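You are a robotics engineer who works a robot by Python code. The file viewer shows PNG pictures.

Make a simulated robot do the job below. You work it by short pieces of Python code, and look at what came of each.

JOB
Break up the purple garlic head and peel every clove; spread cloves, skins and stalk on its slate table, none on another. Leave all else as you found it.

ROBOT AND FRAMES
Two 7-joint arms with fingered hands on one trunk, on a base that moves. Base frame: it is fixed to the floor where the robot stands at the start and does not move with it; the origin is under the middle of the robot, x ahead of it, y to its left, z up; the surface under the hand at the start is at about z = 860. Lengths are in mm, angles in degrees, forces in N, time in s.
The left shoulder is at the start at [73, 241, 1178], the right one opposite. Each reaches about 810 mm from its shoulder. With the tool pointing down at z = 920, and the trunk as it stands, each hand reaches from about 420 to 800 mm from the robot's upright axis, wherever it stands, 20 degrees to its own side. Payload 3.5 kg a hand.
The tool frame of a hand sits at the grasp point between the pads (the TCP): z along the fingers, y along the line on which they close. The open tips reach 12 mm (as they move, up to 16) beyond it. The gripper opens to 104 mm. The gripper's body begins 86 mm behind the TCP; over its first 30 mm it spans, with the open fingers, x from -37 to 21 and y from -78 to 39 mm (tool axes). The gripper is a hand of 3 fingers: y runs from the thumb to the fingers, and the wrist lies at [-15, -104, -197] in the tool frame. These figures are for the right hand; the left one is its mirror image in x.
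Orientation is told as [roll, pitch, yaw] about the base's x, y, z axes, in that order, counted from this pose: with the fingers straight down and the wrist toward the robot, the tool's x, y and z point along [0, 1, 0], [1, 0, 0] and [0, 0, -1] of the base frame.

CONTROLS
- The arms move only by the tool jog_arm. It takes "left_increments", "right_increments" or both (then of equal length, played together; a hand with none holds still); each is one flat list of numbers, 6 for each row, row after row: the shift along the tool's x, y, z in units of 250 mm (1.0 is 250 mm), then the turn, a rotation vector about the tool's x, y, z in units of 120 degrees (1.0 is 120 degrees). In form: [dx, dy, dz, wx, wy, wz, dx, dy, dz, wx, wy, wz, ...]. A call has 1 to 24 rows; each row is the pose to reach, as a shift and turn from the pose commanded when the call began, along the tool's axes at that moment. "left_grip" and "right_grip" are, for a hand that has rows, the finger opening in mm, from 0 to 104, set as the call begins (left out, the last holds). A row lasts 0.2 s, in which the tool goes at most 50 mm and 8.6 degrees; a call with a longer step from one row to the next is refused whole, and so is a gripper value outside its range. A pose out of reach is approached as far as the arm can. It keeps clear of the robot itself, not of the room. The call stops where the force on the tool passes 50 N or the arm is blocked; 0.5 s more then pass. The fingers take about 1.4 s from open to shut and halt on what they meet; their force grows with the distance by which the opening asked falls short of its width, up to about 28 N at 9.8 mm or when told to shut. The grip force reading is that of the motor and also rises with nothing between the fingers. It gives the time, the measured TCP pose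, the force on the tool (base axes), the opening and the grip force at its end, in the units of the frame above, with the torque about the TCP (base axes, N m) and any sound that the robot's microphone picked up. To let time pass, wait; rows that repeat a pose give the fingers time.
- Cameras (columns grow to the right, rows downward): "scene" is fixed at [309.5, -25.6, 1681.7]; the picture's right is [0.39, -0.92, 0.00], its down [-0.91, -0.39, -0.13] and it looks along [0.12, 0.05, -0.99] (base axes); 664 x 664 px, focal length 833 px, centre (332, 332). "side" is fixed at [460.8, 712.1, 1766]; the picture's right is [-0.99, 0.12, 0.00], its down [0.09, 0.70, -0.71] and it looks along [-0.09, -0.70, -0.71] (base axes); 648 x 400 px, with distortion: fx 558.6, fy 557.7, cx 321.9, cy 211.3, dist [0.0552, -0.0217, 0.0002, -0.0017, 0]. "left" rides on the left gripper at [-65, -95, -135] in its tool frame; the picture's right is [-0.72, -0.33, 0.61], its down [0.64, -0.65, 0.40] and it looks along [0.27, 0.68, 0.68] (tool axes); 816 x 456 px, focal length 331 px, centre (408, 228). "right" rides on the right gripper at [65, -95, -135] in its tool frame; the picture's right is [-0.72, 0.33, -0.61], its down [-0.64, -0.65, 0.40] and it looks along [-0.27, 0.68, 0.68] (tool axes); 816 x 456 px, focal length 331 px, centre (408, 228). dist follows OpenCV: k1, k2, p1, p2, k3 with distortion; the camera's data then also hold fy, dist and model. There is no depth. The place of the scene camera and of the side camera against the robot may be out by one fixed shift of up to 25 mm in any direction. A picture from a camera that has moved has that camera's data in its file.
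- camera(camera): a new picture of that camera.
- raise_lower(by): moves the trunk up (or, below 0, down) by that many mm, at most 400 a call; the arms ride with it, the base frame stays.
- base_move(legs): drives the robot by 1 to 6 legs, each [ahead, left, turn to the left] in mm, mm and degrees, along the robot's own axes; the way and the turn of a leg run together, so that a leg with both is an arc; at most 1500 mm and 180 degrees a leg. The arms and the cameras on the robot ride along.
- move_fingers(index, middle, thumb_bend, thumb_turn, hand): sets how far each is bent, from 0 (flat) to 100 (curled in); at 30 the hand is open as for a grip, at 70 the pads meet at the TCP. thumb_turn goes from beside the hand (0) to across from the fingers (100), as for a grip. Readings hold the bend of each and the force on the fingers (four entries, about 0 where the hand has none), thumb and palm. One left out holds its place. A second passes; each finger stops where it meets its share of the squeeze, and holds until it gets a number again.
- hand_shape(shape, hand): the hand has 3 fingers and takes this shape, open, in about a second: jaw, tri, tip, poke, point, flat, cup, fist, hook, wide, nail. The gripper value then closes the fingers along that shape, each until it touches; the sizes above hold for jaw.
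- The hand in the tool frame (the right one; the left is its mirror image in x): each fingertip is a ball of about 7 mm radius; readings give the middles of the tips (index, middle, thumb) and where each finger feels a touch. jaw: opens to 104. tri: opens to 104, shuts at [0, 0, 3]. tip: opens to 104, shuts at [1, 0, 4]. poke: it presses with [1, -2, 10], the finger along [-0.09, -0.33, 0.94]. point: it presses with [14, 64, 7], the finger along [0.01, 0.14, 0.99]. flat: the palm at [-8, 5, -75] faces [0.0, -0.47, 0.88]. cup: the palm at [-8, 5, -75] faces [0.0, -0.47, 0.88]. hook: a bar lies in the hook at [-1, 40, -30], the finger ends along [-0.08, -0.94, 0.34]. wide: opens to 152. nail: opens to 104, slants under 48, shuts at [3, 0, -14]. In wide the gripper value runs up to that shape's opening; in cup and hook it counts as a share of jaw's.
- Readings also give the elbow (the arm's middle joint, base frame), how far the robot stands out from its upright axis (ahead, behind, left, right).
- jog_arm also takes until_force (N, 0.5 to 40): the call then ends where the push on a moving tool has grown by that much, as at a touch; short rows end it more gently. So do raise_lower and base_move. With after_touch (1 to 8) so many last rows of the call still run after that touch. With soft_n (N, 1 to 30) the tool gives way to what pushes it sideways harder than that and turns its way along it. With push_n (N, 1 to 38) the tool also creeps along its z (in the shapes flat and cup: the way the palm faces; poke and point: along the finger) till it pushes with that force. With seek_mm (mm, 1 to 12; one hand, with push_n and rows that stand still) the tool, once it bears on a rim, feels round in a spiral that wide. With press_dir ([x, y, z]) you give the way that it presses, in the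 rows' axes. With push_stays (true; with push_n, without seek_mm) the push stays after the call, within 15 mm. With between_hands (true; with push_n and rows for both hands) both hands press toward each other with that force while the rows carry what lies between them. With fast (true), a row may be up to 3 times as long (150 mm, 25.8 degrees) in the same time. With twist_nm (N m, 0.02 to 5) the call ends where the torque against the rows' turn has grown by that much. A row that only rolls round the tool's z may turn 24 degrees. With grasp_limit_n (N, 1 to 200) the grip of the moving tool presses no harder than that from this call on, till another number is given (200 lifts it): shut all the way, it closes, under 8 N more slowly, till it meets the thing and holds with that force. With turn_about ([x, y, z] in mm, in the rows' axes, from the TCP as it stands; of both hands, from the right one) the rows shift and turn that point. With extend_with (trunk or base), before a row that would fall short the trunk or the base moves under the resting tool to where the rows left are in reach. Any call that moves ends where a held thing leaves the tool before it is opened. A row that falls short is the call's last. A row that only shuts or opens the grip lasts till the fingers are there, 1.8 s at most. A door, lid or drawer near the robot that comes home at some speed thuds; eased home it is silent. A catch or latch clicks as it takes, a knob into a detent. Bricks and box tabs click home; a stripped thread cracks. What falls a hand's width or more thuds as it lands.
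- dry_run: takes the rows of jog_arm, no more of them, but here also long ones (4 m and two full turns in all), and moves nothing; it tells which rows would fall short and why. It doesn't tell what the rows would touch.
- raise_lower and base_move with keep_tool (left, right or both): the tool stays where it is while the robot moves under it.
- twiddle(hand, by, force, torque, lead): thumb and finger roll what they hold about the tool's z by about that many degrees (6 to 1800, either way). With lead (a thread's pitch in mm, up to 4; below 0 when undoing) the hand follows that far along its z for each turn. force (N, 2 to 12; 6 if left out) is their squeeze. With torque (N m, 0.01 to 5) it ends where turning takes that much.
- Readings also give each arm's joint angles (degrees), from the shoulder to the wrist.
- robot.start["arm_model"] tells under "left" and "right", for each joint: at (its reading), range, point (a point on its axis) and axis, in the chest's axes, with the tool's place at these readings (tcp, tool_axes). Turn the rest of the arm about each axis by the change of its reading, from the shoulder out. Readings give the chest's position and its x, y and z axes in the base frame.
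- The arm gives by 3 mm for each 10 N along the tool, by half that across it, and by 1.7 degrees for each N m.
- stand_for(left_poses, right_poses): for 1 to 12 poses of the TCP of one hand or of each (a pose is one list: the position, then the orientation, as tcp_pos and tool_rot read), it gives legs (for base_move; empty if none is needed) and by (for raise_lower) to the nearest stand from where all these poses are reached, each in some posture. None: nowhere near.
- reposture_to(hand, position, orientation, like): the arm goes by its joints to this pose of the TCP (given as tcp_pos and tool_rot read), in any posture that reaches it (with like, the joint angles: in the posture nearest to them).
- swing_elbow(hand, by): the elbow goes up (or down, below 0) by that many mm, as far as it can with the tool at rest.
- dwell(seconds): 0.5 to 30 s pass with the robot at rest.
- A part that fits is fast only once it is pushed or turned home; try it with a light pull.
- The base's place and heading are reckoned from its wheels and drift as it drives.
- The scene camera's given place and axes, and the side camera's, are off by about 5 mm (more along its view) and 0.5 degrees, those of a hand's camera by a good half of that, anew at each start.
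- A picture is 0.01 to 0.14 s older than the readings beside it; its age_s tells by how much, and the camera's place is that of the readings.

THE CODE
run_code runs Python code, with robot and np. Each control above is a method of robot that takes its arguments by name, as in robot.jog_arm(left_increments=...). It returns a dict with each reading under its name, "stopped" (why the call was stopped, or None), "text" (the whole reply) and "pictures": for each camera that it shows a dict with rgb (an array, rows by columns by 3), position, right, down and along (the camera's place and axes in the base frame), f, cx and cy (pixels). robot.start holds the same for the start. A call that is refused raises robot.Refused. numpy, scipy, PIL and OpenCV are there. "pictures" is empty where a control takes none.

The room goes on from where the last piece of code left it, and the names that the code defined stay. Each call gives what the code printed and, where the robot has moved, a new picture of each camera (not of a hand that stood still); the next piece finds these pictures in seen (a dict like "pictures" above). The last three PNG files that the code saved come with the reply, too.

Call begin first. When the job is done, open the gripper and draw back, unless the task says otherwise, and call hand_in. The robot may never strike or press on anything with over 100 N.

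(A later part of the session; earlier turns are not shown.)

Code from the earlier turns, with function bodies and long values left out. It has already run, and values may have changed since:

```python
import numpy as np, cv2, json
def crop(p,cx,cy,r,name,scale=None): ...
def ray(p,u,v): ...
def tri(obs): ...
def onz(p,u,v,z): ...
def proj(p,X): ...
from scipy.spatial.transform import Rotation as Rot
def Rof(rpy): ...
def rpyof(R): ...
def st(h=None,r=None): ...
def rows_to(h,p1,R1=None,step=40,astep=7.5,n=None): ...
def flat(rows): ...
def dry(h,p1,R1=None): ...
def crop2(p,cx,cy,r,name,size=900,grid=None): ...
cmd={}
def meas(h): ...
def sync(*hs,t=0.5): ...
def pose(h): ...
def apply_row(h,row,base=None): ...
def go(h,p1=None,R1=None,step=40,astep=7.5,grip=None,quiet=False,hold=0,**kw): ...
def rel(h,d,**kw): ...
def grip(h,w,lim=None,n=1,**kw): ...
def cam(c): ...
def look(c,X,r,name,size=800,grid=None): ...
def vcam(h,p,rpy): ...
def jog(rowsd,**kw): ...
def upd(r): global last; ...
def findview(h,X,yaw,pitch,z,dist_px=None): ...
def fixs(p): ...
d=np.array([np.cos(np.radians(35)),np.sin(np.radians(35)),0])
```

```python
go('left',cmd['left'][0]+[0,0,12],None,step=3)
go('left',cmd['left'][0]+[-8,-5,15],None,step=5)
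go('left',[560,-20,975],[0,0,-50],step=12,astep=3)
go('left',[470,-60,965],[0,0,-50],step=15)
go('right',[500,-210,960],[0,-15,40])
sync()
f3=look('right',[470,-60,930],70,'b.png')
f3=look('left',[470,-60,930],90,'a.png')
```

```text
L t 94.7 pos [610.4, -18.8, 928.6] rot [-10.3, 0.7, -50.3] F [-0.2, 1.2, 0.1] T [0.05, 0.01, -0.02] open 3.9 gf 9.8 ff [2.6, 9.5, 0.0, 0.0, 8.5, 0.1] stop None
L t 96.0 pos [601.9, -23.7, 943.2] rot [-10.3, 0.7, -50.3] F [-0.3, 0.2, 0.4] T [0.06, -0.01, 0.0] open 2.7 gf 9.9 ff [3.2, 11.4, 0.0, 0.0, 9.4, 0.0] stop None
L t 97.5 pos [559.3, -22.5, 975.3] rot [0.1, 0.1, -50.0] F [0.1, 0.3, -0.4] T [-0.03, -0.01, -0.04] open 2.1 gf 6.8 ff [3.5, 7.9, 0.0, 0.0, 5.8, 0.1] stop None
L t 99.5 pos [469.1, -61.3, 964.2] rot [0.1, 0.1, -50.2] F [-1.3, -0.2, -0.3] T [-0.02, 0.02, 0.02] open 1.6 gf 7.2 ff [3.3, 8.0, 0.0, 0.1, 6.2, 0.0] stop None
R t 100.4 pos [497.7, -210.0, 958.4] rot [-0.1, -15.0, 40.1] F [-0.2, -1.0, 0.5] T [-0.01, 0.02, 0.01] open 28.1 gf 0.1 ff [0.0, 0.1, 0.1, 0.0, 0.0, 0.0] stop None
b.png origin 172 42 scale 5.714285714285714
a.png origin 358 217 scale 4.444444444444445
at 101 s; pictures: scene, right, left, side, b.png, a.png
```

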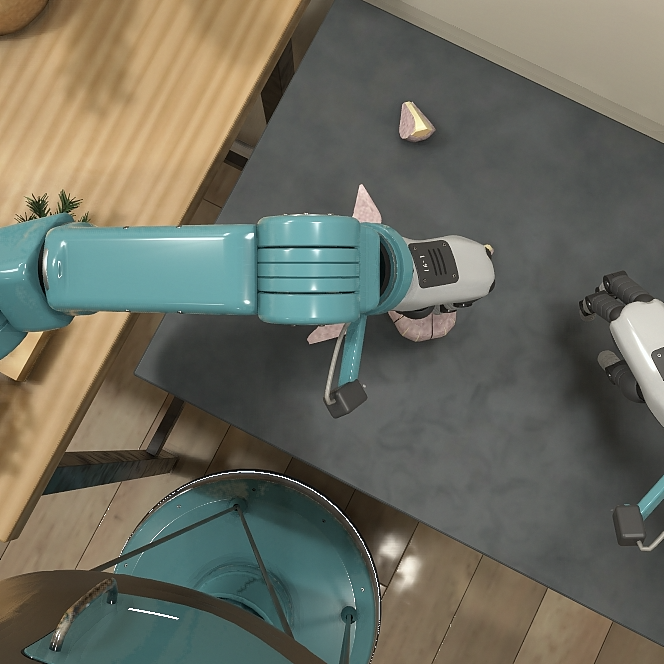

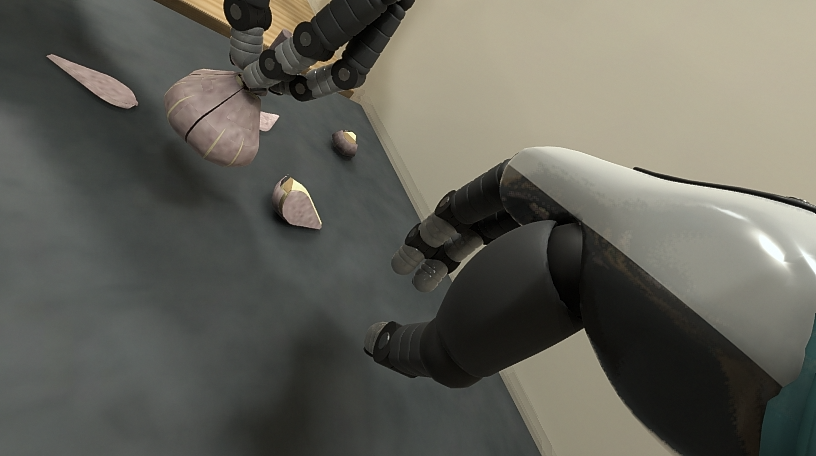

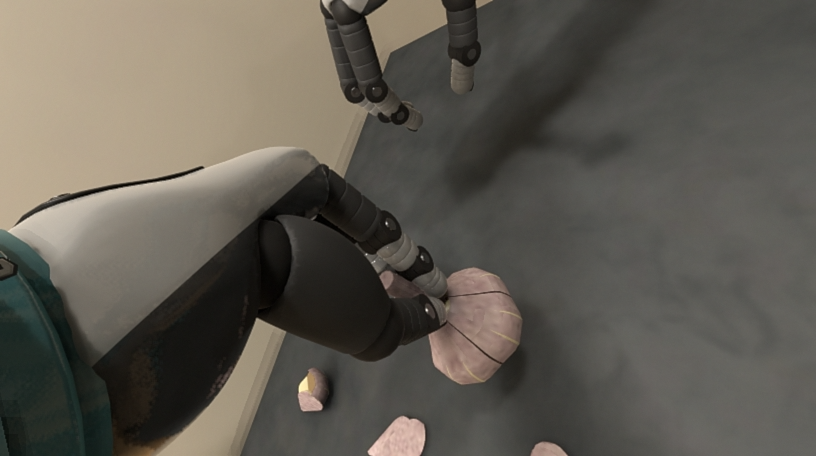

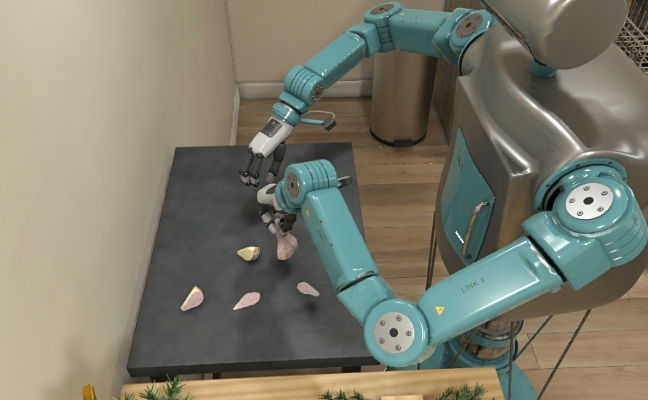

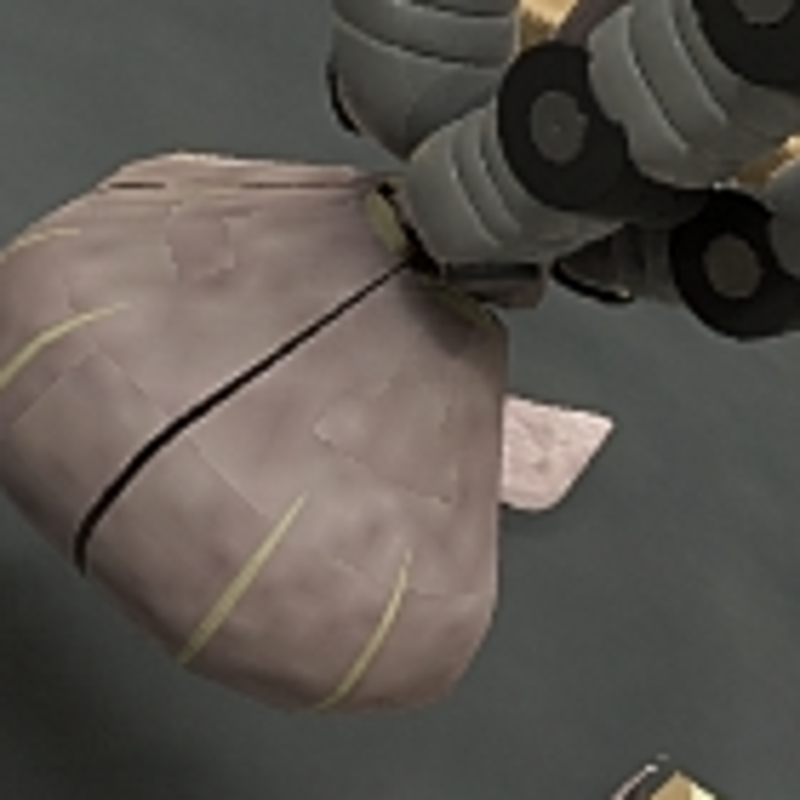

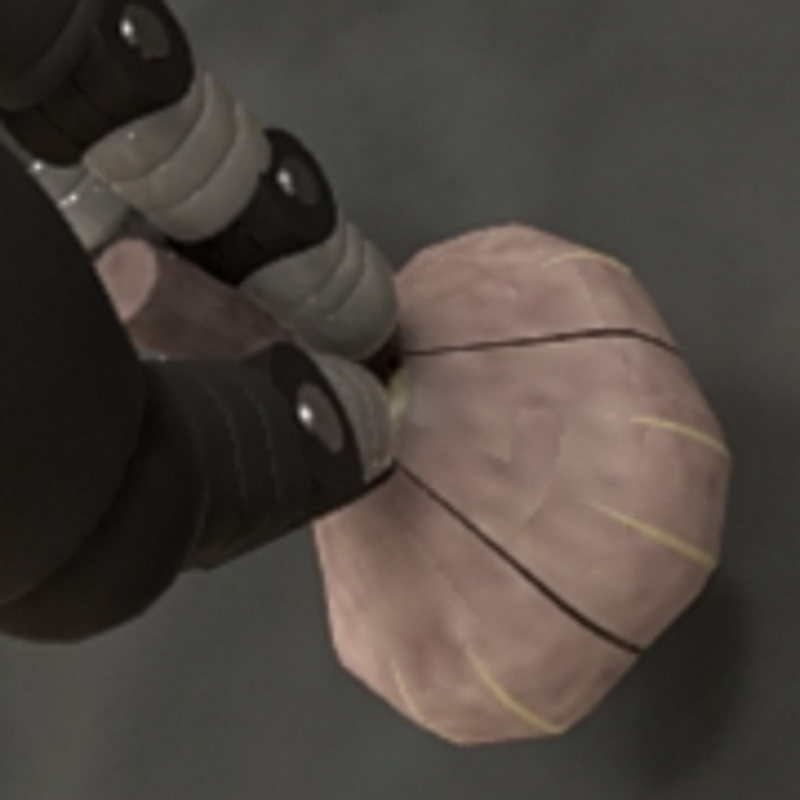

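```python
def dirv(a): return np.array([np.cos(np.radians(a)),np.sin(np.radians(a)),0])
def tiltR(R,a,deg): return Rot.from_rotvec(np.cross([0,0,1],dirv(a))*deg,degrees=True).as_matrix()@R
go('right',[500,-300,1000],[0,-10,20])
go('left',[470,-115,945],None,step=15)
dry('left',[440,-153,922],tiltR(cmd['left'][1],235,30))
go('left',[470,-115,932],None,step=4)
for i in range(10):
    r=go('left',cmd['left'][0]+[0,0,-2],None,step=1,hold=1)
    if 'heard' in r or r['left_wrist_force'][2]>8: break
for i in range(16):
    r=go('left',cmd['left'][0]+dirv(233)*3.5+[0,0,-0.2],tiltR(cmd['left'][1],233,2.2),step=2)
    if 'heard' in r or r['left_wrist_force'][2]>22: break
f3=look('left',cmd['left'][0]+[0,0,-30],110,'a.png')
```

```text
R t 102.0 pos [499.6, -298.8, 1001.2] rot [0.2, -10.6, 19.7] F [0.2, -0.2, 0.1] T [0.02, 0.01, 0.03] open 28.1 gf 0.0 ff [0.0, 0.0, 0.1, 0.0, 0.0, 0.1] stop None
L t 103.3 pos [471.4, -116.3, 946.8] rot [0.1, 0.1, -50.0] F [0.8, -0.2, -1.5] T [0.01, 0.01, -0.02] open 1.6 gf 7.4 ff [3.3, 8.1, 0.0, 0.1, 6.2, 0.1] stop None
left [440, -153, 922] every row is in reach
left fingertips at the last pose, as now bent (base frame): [[437.0, -157.0, 915.0], [452.0, -153.0, 922.0], [434.0, -145.0, 922.0]]
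L t 104.4 pos [471.8, -113.4, 933.0] rot [0.2, 0.0, -50.1] F [0.5, -1.2, -0.6] T [0.0, -0.02, -0.02] open 1.6 gf 7.0 ff [3.3, 8.1, 0.0, 0.0, 6.2, 0.1] stop None
L t 105.1 pos [469.9, -113.8, 929.7] rot [-0.1, -0.1, -50.0] F [1.0, -0.8, 0.2] T [0.01, 0.02, 0.02] open 1.6 gf 7.2 ff [3.2, 8.1, 0.0, 0.1, 6.1, 0.0] stop None
L t 105.8 pos [470.5, -115.5, 928.6] rot [0.0, -0.1, -50.1] F [0.5, 0.5, -0.3] T [0.03, -0.03, 0.04] open 1.6 gf 6.7 ff [3.3, 8.1, 0.1, 0.0, 6.1, 0.1] stop None
L t 106.5 pos [470.0, -114.5, 925.8] rot [0.0, -0.1, -50.1] F [0.4, -0.8, 0.2] T [0.03, -0.02, 0.05] open 1.6 gf 7.1 ff [3.3, 8.1, 0.0, 0.0, 6.1, 0.2] stop None
L t 107.6 pos [470.2, -116.3, 926.9] rot [0.0, -0.2, -50.1] F [-1.1, 0.6, 2.6] T [-0.01, -0.02, 0.03] open 2.3 gf 10.1 ff [4.1, 10.2, 0.0, 0.1, 8.8, 0.1] stop None
L t 108.6 pos [471.0, -116.5, 925.8] rot [0.0, -0.2, -50.1] F [-0.3, 0.7, 5.2] T [0.01, -0.06, 0.0] open 3.9 gf 9.7 ff [3.8, 10.9, 0.0, 0.0, 10.0, 0.1] stop None
L t 109.4 pos [470.6, -116.0, 925.6] rot [0.3, -0.4, -50.1] F [1.4, 0.2, 8.5] T [-0.01, -0.06, 0.01] open 3.1 gf 9.4 ff [7.6, 15.4, 0.0, 0.1, 10.4, 0.1] stop None
L t 110.3 pos [468.8, -118.7, 925.5] rot [2.5, 0.0, -50.0] F [1.0, -0.2, 7.6] T [0.02, -0.05, -0.01] open 3.3 gf 10.3 ff [6.9, 14.9, 0.0, 0.0, 10.7, 0.0] stop None
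L t 111.0 pos [468.5, -121.1, 926.1] rot [4.6, 0.5, -49.9] F [0.0, 0.3, 9.1] T [-0.02, -0.05, -0.01] open 3.4 gf 9.8 ff [6.3, 15.5, 0.0, 0.0, 11.0, 0.0] stop None
   NOTE 111.7 ['heard: pop, pop']
L t 111.7 pos [465.2, -126.3, 926.9] rot [6.7, 0.9, -49.8] F [1.3, 0.0, 7.7] T [0.04, -0.08, -0.01] open 3.4 gf 9.6 ff [5.5, 15.9, 0.0, 0.0, 11.1, 0.1] stop None
a.png origin 348 199 scale 3.6363636363636362
at 112 s; pictures: scene, right, left, side, a.png
```

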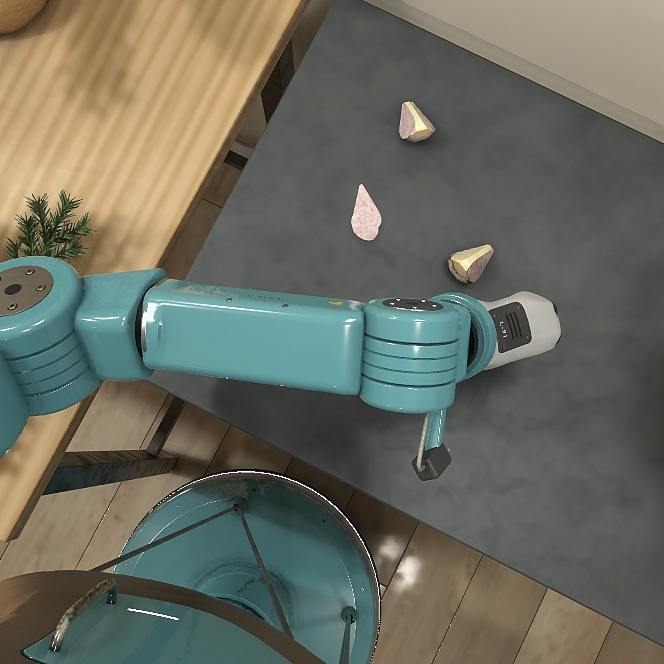

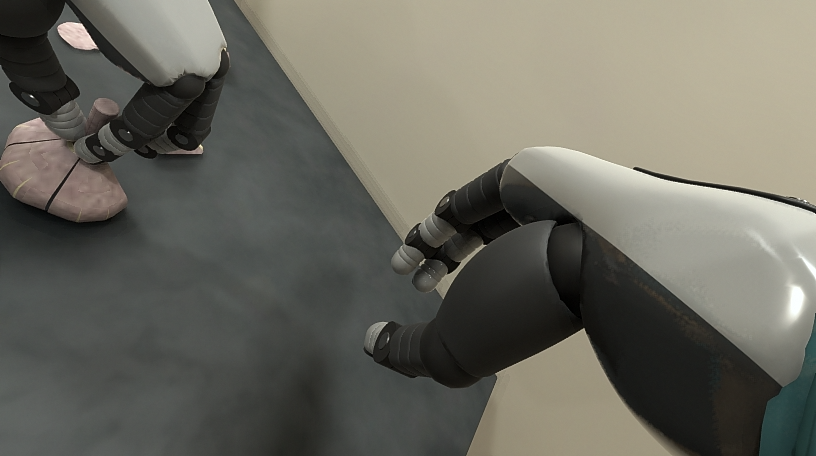

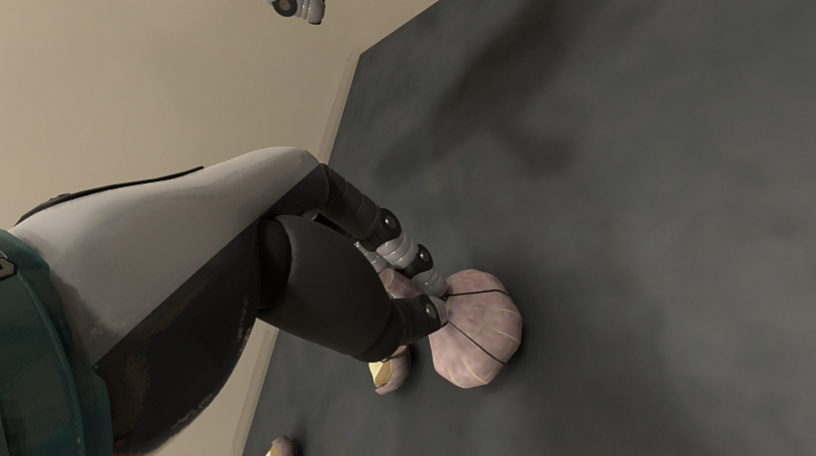

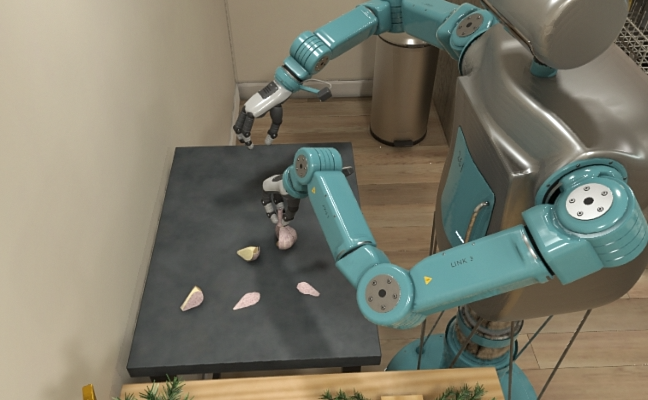

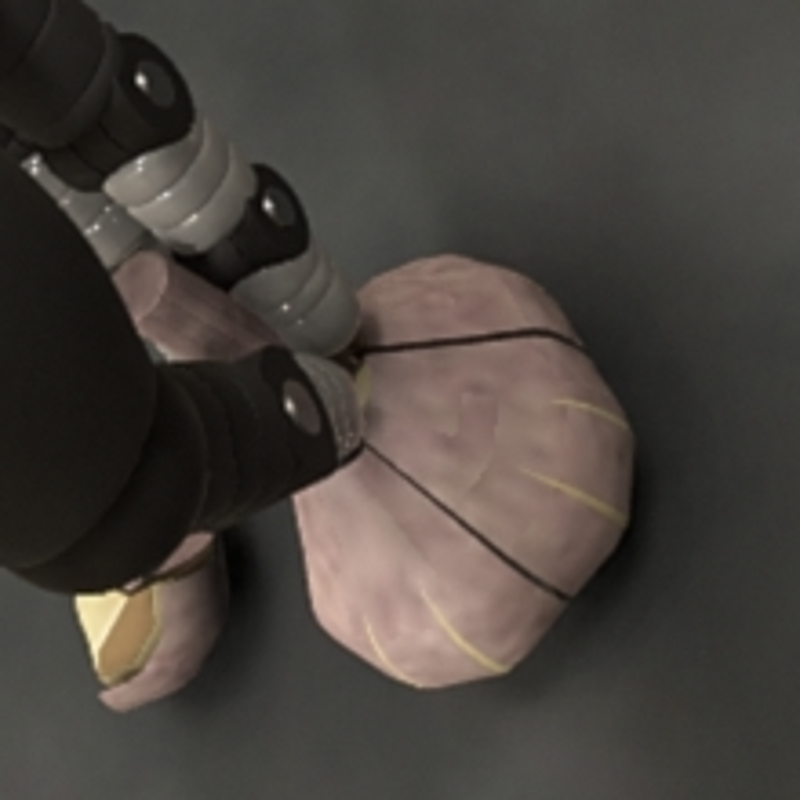

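```python
go('left',cmd['left'][0]+[0,0,10],None,step=2)
f3=look('right',cmd['left'][0]+[0,0,-30],80,'a.png')
go('left',cmd['left'][0]+[3,8,10],None,step=2)
f3=look('right',cmd['left'][0]+[0,0,-30],80,'b.png')
```

```text
L t 113.2 pos [463.4, -122.8, 929.9] rot [6.6, 1.4, -49.9] F [0.5, 0.1, 0.5] T [-0.01, 0.0, -0.01] open 3.1 gf 10.4 ff [4.4, 11.4, 0.1, 0.0, 8.6, 0.0] stop None
a.png origin 14 82 scale 5.0
L t 115.0 pos [467.9, -114.9, 940.5] rot [6.7, 1.4, -49.9] F [-0.2, 0.0, -0.1] T [-0.02, 0.02, -0.04] open 3.1 gf 9.6 ff [4.3, 11.4, 0.1, 0.0, 8.7, 0.0] stop None
b.png origin 15 61 scale 5.0
at 115 s; pictures: scene, left, side, a.png, b.png
```

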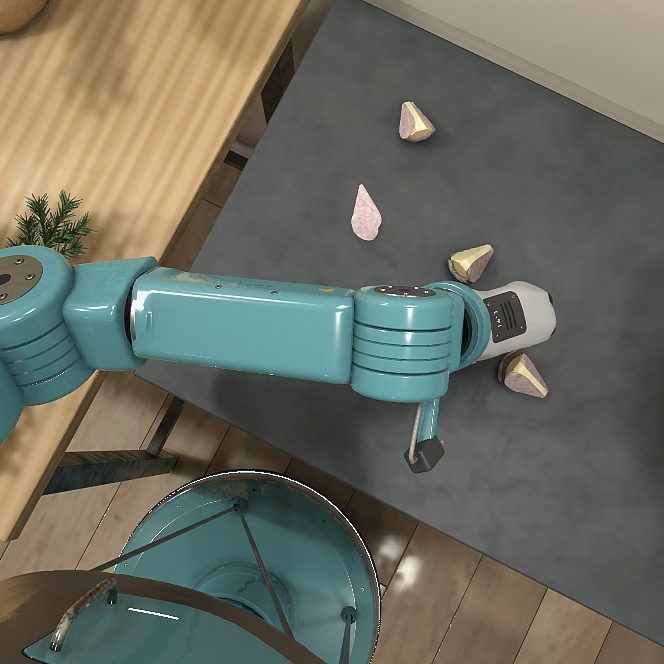

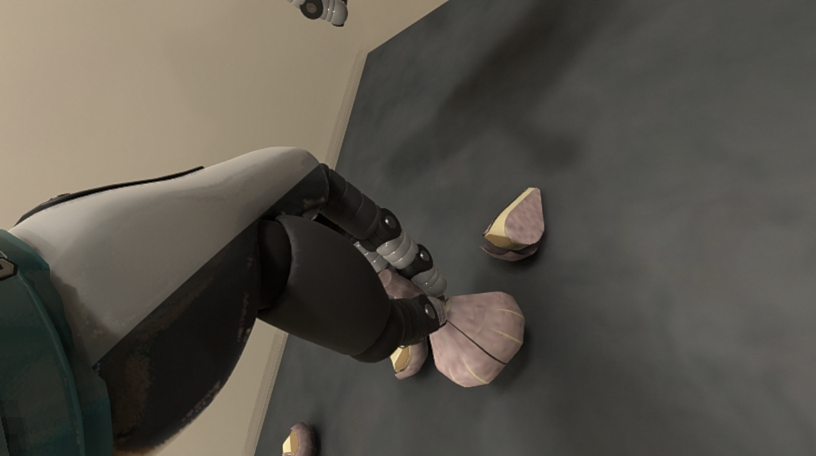

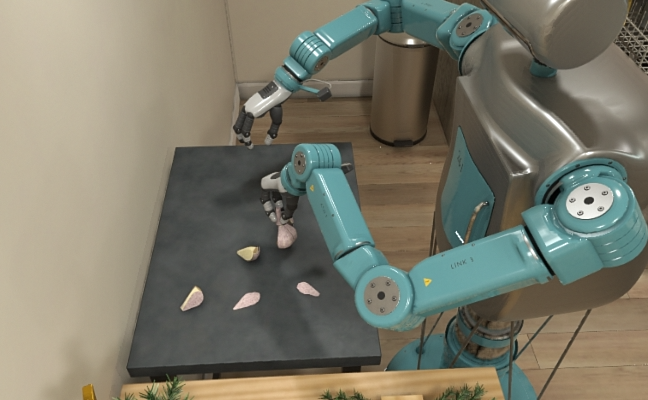

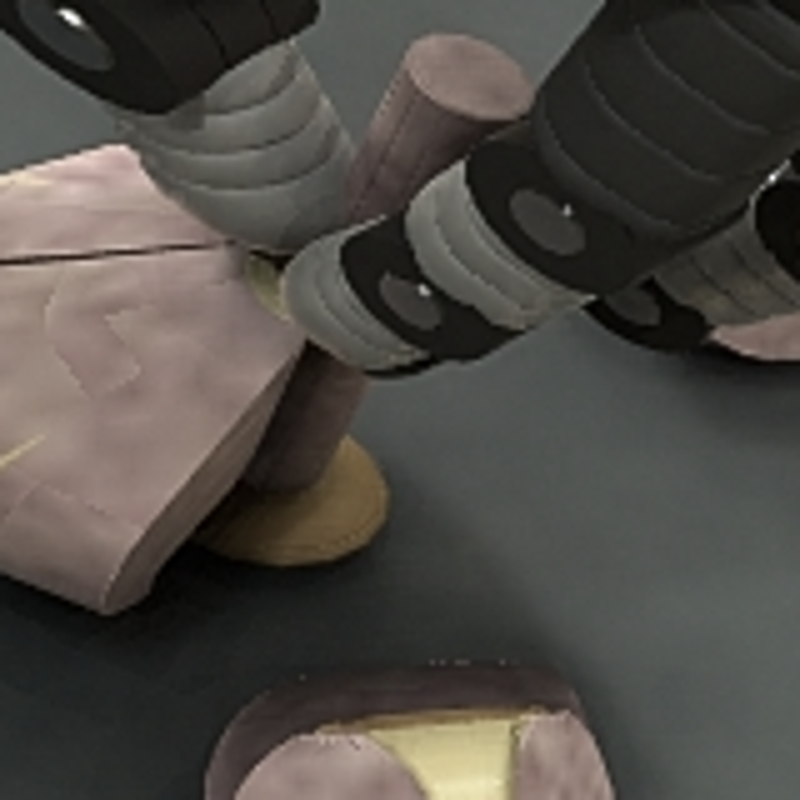

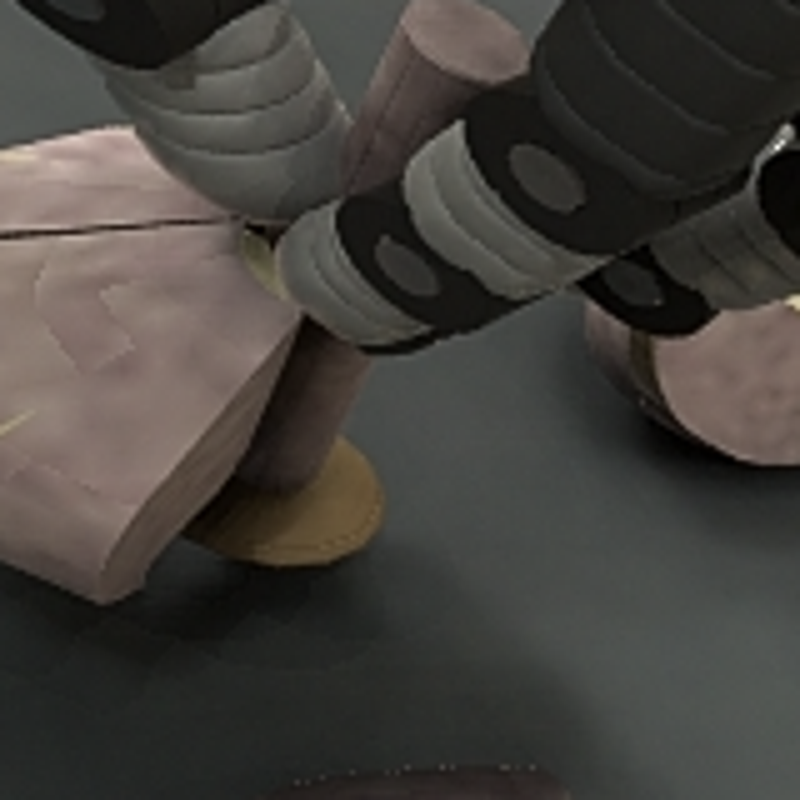

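```python
def press_down(h,F=8,n=12,dz=2):
    for i in range(n):
        r=go(h,cmd[h][0]+[0,0,-dz],None,step=1,hold=1,quiet=True)
        if 'heard' in r or r[h+'_wrist_force'][2]>F: break
    st(h); return r
def lean(a,n=14):
    for i in range(n):
        r=go('left',cmd['left'][0]+dirv(a)*3+[0,0,-0.2],tiltR(cmd['left'][1],a,2.2),step=2,quiet=True)
        if 'heard' in r or r['left_wrist_force'][2]>22: break
    st('left'); return r
go('left',[465,-50,942],[2,0,-50],step=12,astep=2)
go('left',[465,-50,933],None,step=4)
r=press_down('left')
if 'heard' not in r: r=lean(200)
go('left',cmd['left'][0]+[0,0,10],None,step=2)
go('left',cmd['left'][0]+[8,0,10],None,step=2)
```

```text
L t 116.6 pos [465.3, -49.8, 942.9] rot [2.3, -0.3, -50.1] F [0.1, 0.4, -0.2] T [0.0, 0.05, 0.02] open 3.1 gf 10.8 ff [4.2, 11.3, 0.0, 0.0, 8.7, 0.0] stop None
L t 117.4 pos [464.7, -49.6, 934.0] rot [2.3, -0.1, -50.0] F [-0.4, -0.4, -1.2] T [-0.03, 0.0, 0.02] open 3.1 gf 10.0 ff [4.2, 11.3, 0.1, 0.1, 8.7, 0.0] stop None
L t 122.0 pos [465.5, -49.7, 925.5] rot [2.3, -0.4, -49.9] F [0.0, 0.3, 8.2] T [0.02, 0.02, 0.01] open 1.8 gf 9.9 ff [2.5, 10.7, 0.0, 0.0, 11.5, 0.0] stop None
   NOTE 124.9 ['heard: pop']
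L t 124.9 pos [454.5, -55.7, 923.9] rot [10.6, -3.7, -50.3] F [0.7, -0.7, 9.1] T [0.04, -0.1, -0.01] open 2.8 gf 9.9 ff [2.3, 13.7, 0.0, 0.0, 10.9, 0.1] stop None
   NOTE 126.2 ['heard: pop']
L t 126.2 pos [453.8, -53.4, 930.3] rot [10.3, -3.3, -50.2] F [-0.7, 0.0, -0.5] T [-0.01, 0.0, 0.01] open 2.3 gf 9.5 ff [1.9, 9.6, 0.1, 0.0, 8.8, 0.0] stop None
L t 127.9 pos [461.2, -54.7, 941.4] rot [10.2, -3.2, -50.1] F [0.1, 0.4, -1.6] T [0.0, -0.01, -0.02] open 2.3 gf 10.2 ff [1.9, 9.7, 0.0, 0.0, 8.8, 0.1] stop None
at 128 s; pictures: scene, left, side
```

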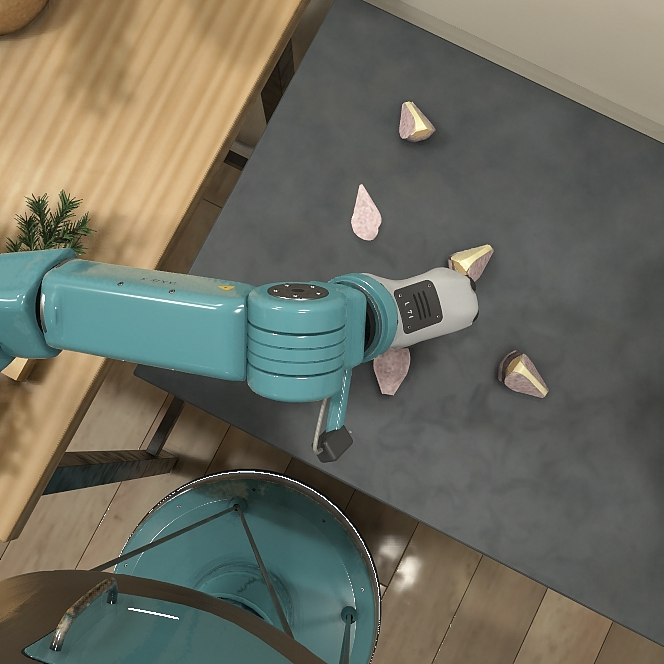

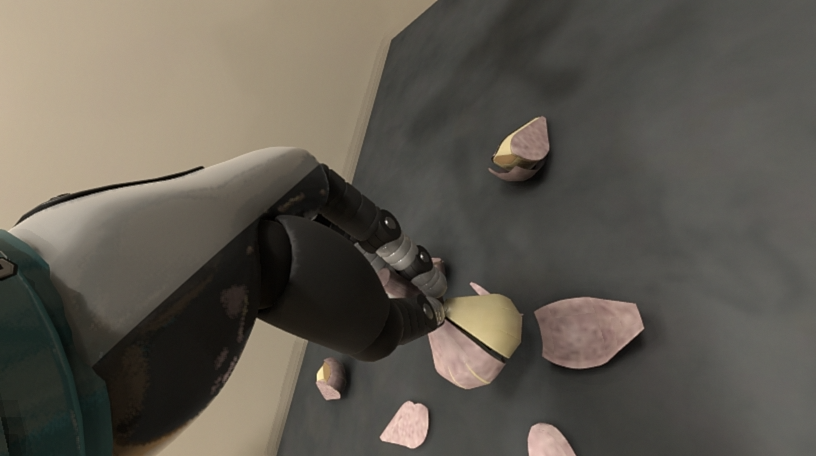

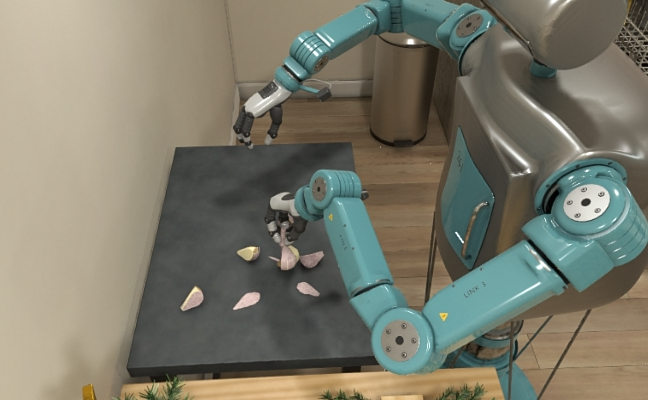

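```python
go('right',[520,-170,940],[0,-20,35])
sync()
f3=look('right',[445,-50,890],100,'a.png',grid=20)
f3=look('left',[440,-50,890],130,'b.png',grid=20)
```

```text
R t 129.2 pos [519.2, -167.4, 940.3] rot [-0.1, -20.4, 34.9] F [-0.3, 0.1, 0.7] T [-0.02, -0.04, 0.0] open 28.1 gf 0.0 ff [0.1, 0.1, 0.0, 0.1, 0.1, 0.0] stop None
a.png origin 25 68 scale 4.0
b.png origin 377 188 scale 3.076923076923077
at 130 s; pictures: scene, right, side, a.png, b.png
```

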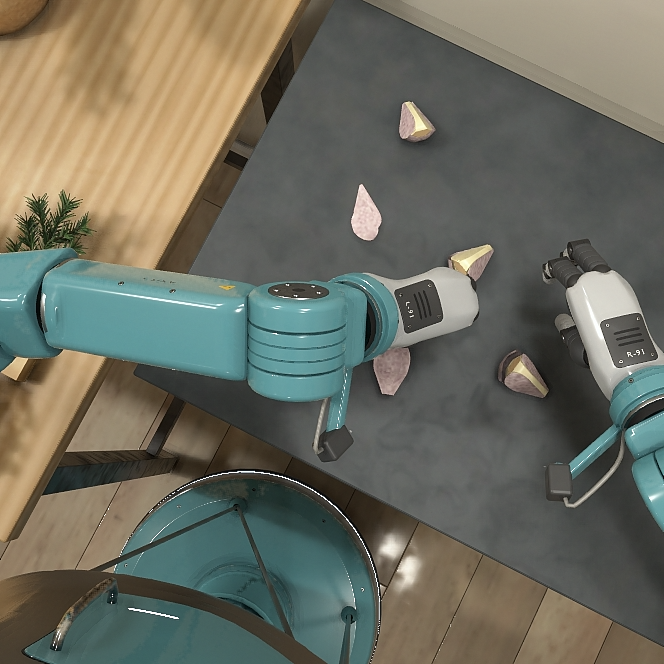

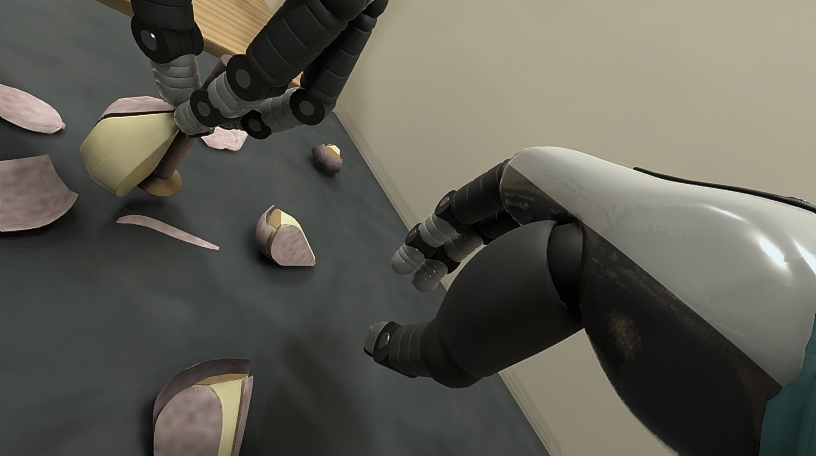

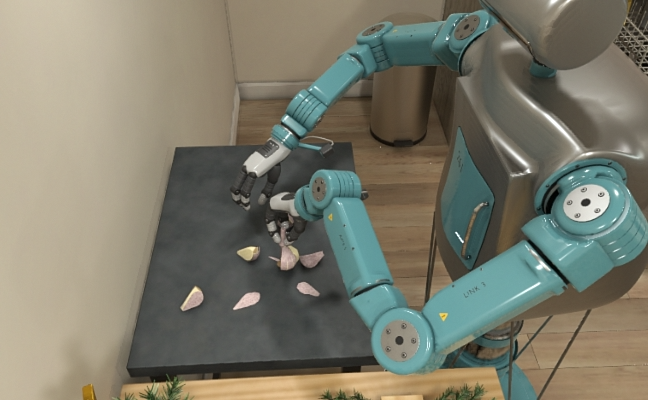

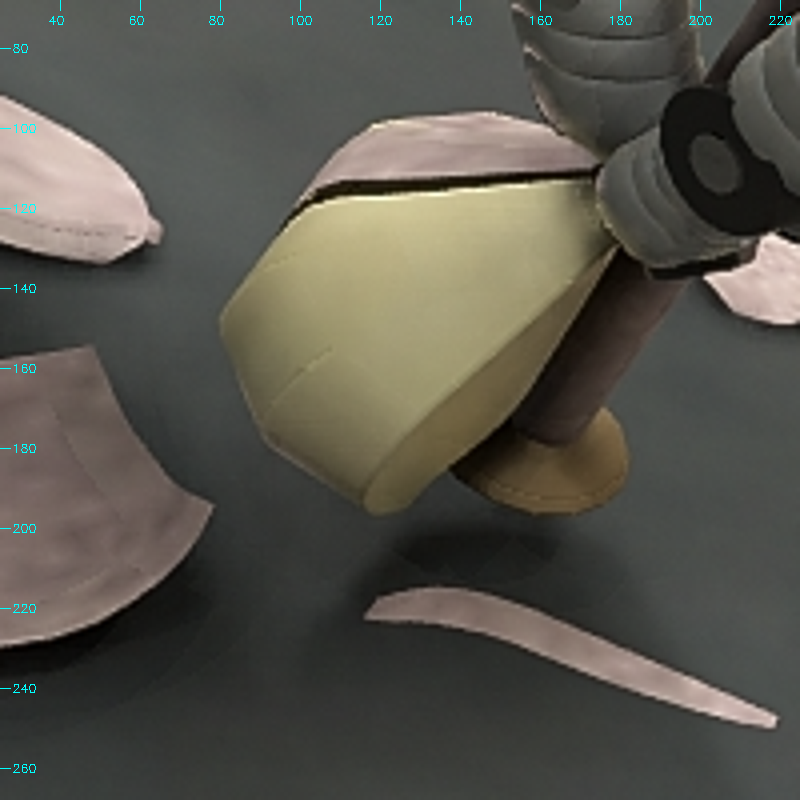

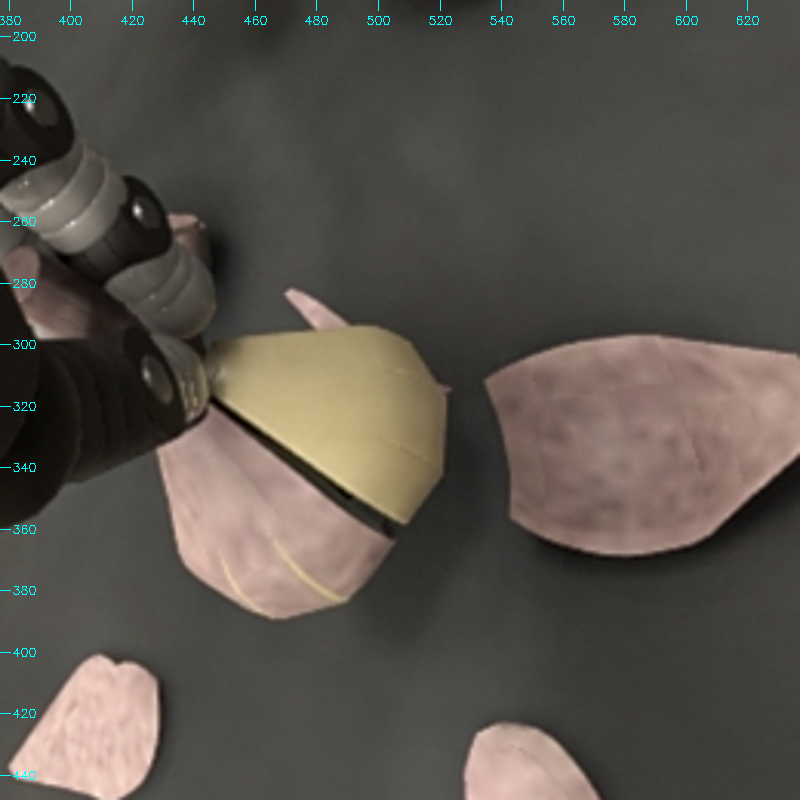

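```python
go('left',cmd['left'][0]+[0,0,15],None,step=5)
go('left',[490,70,958],[3,0,-50],step=12)
go('right',[540,-130,925],[0,-5,45])
sync()
f3=look('right',[440,-60,865],130,'a.png',grid=20)
ps=cam('scene'); crop2(ps,420,350,60,'b.png',grid=10)
```

```text
L t 130.6 pos [462.6, -53.4, 956.1] rot [10.4, -3.3, -50.2] F [0.1, 0.5, -0.4] T [0.02, 0.0, -0.01] open 2.2 gf 9.6 ff [2.7, 9.9, 0.0, 0.1, 9.2, 0.1] stop None
L t 133.4 pos [489.4, 68.7, 957.8] rot [2.9, 0.3, -49.9] F [0.0, -0.6, -0.1] T [0.07, 0.03, 0.01] open 1.7 gf 9.9 ff [2.8, 9.3, 0.1, 0.0, 8.6, 0.1] stop None
R t 134.5 pos [540.2, -132.1, 926.8] rot [0.1, -4.8, 45.1] F [-0.9, 0.6, -0.7] T [-0.04, 0.0, 0.01] open 28.1 gf 0.0 ff [0.0, 0.0, 0.0, 0.0, 0.1, 0.0] stop None
a.png origin 0 85 scale 3.076923076923077
b.png origin 360 290 scale 7.5
at 135 s; pictures: scene, right, left, side, a.png, b.png
```

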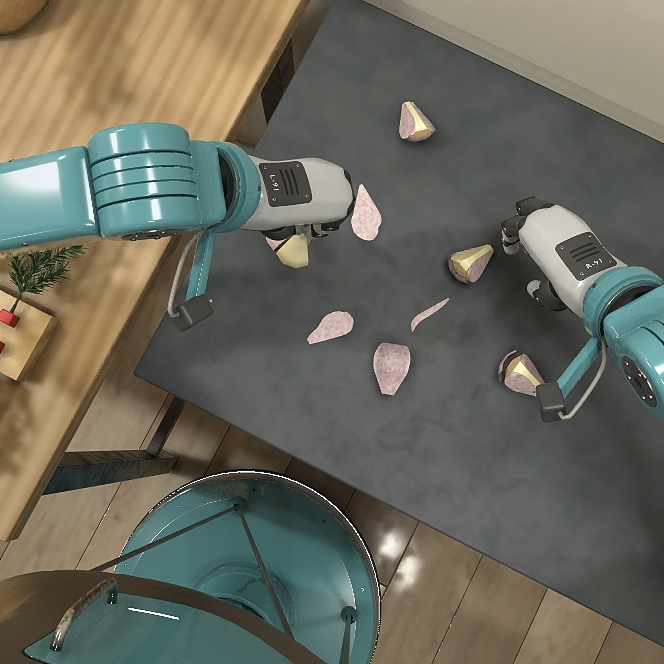

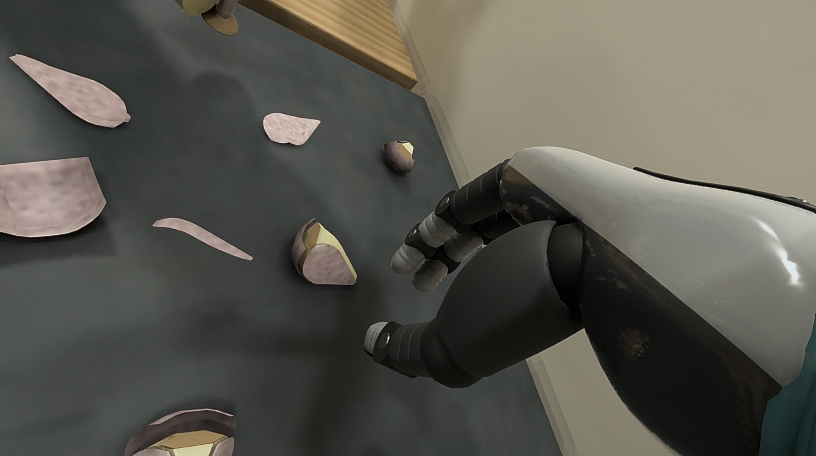

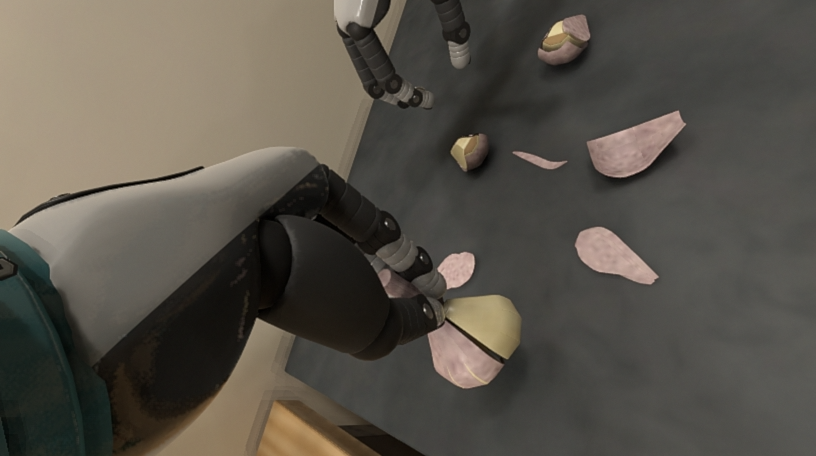

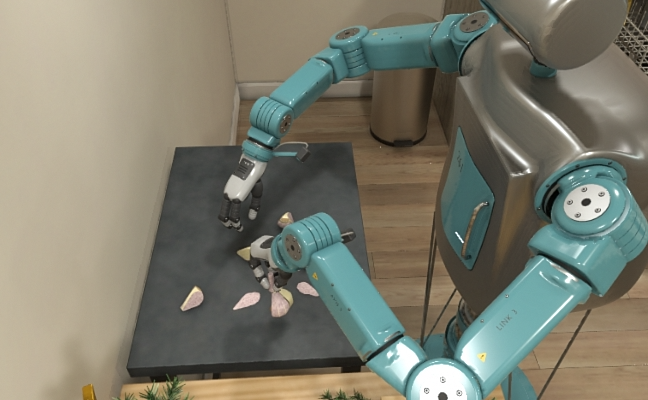

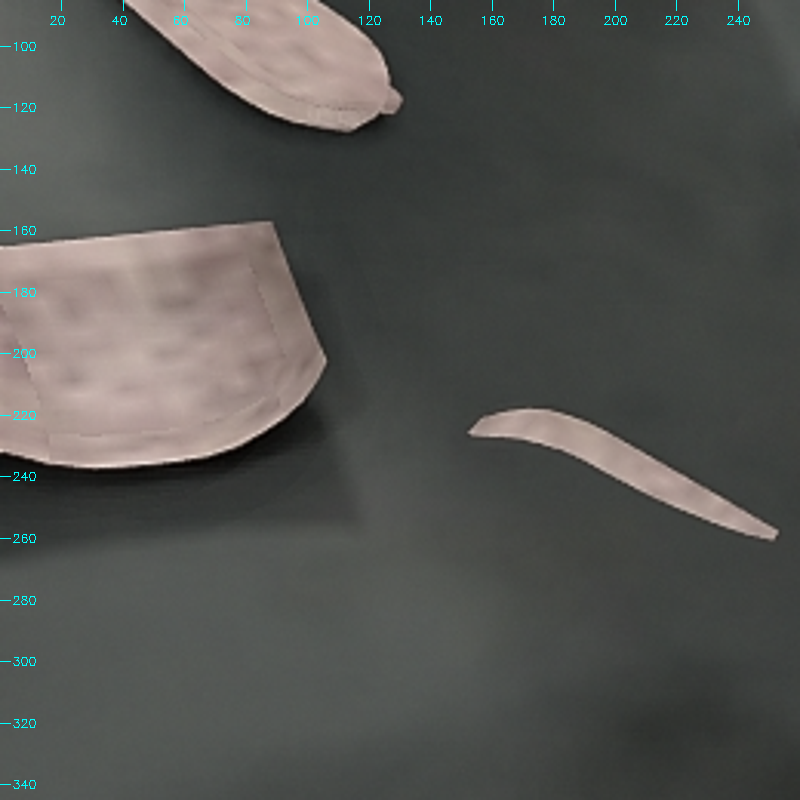

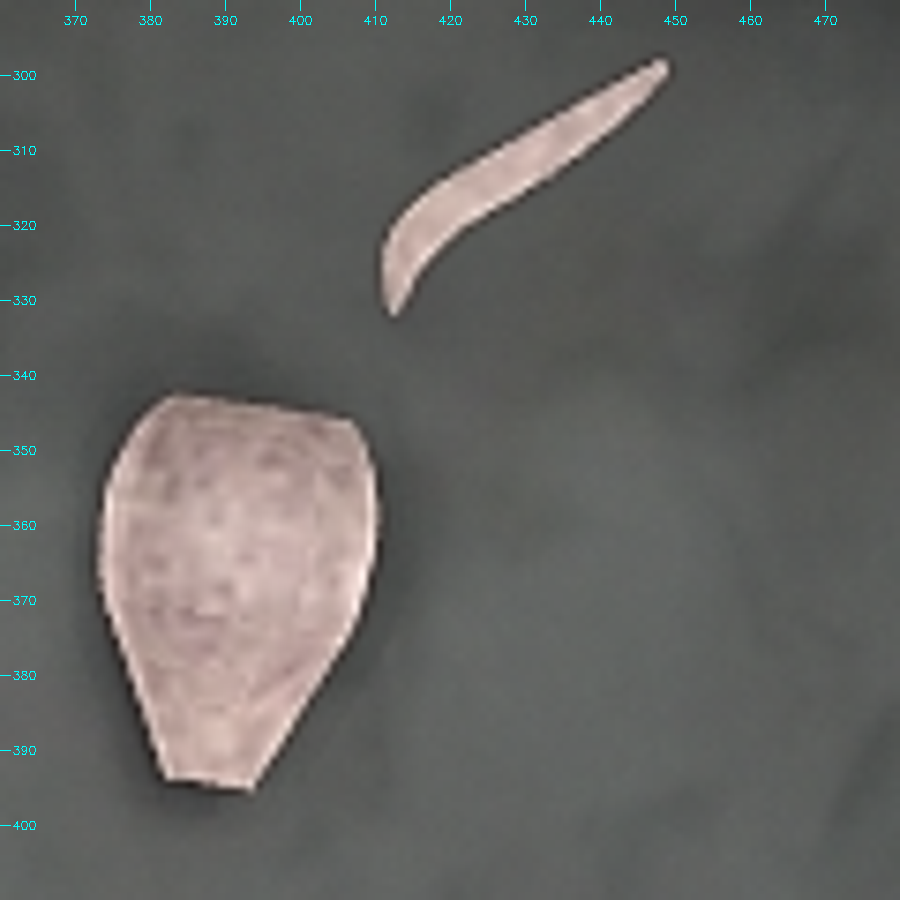

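```python
go('right',[540,-150,960],[0,-15,45])
go('left',[490,80,933],None,step=6)
r=press_down('left')
if 'heard' not in r: r=lean(195)
f3=look('right',cmd['left'][0]+[0,0,-30],60,'a.png')
```

```text
R t 135.9 pos [539.7, -149.0, 958.2] rot [-0.2, -15.0, 45.0] F [-0.3, 0.0, -0.3] T [-0.01, 0.0, 0.03] open 28.1 gf 0.1 ff [0.0, 0.0, 0.1, 0.0, 0.0, 0.0] stop None
L t 137.4 pos [488.4, 81.2, 934.2] rot [3.0, 0.3, -49.9] F [-0.6, -0.1, -0.4] T [0.02, 0.04, 0.0] open 0.3 gf 10.5 ff [3.5, 9.2, 0.0, 0.1, 8.9, 0.0] stop None
L t 141.6 pos [490.9, 81.2, 924.9] rot [3.2, -0.3, -49.9] F [-0.7, -0.4, 8.3] T [0.02, -0.01, 0.0] open 0.9 gf 10.5 ff [3.5, 11.1, 0.0, 0.1, 11.8, 0.0] stop None
   NOTE 146.7 ['heard: pop']
L t 146.7 pos [474.5, 74.7, 924.4] rot [15.4, -5.8, -50.5] F [1.1, 0.0, 7.4] T [-0.01, -0.12, -0.02] open 0.7 gf 9.9 ff [6.3, 16.5, 0.0, 0.0, 10.0, 0.0] stop None
a.png origin 103 9 scale 6.666666666666667
at 147 s; pictures: scene, right, left, side, a.png
```

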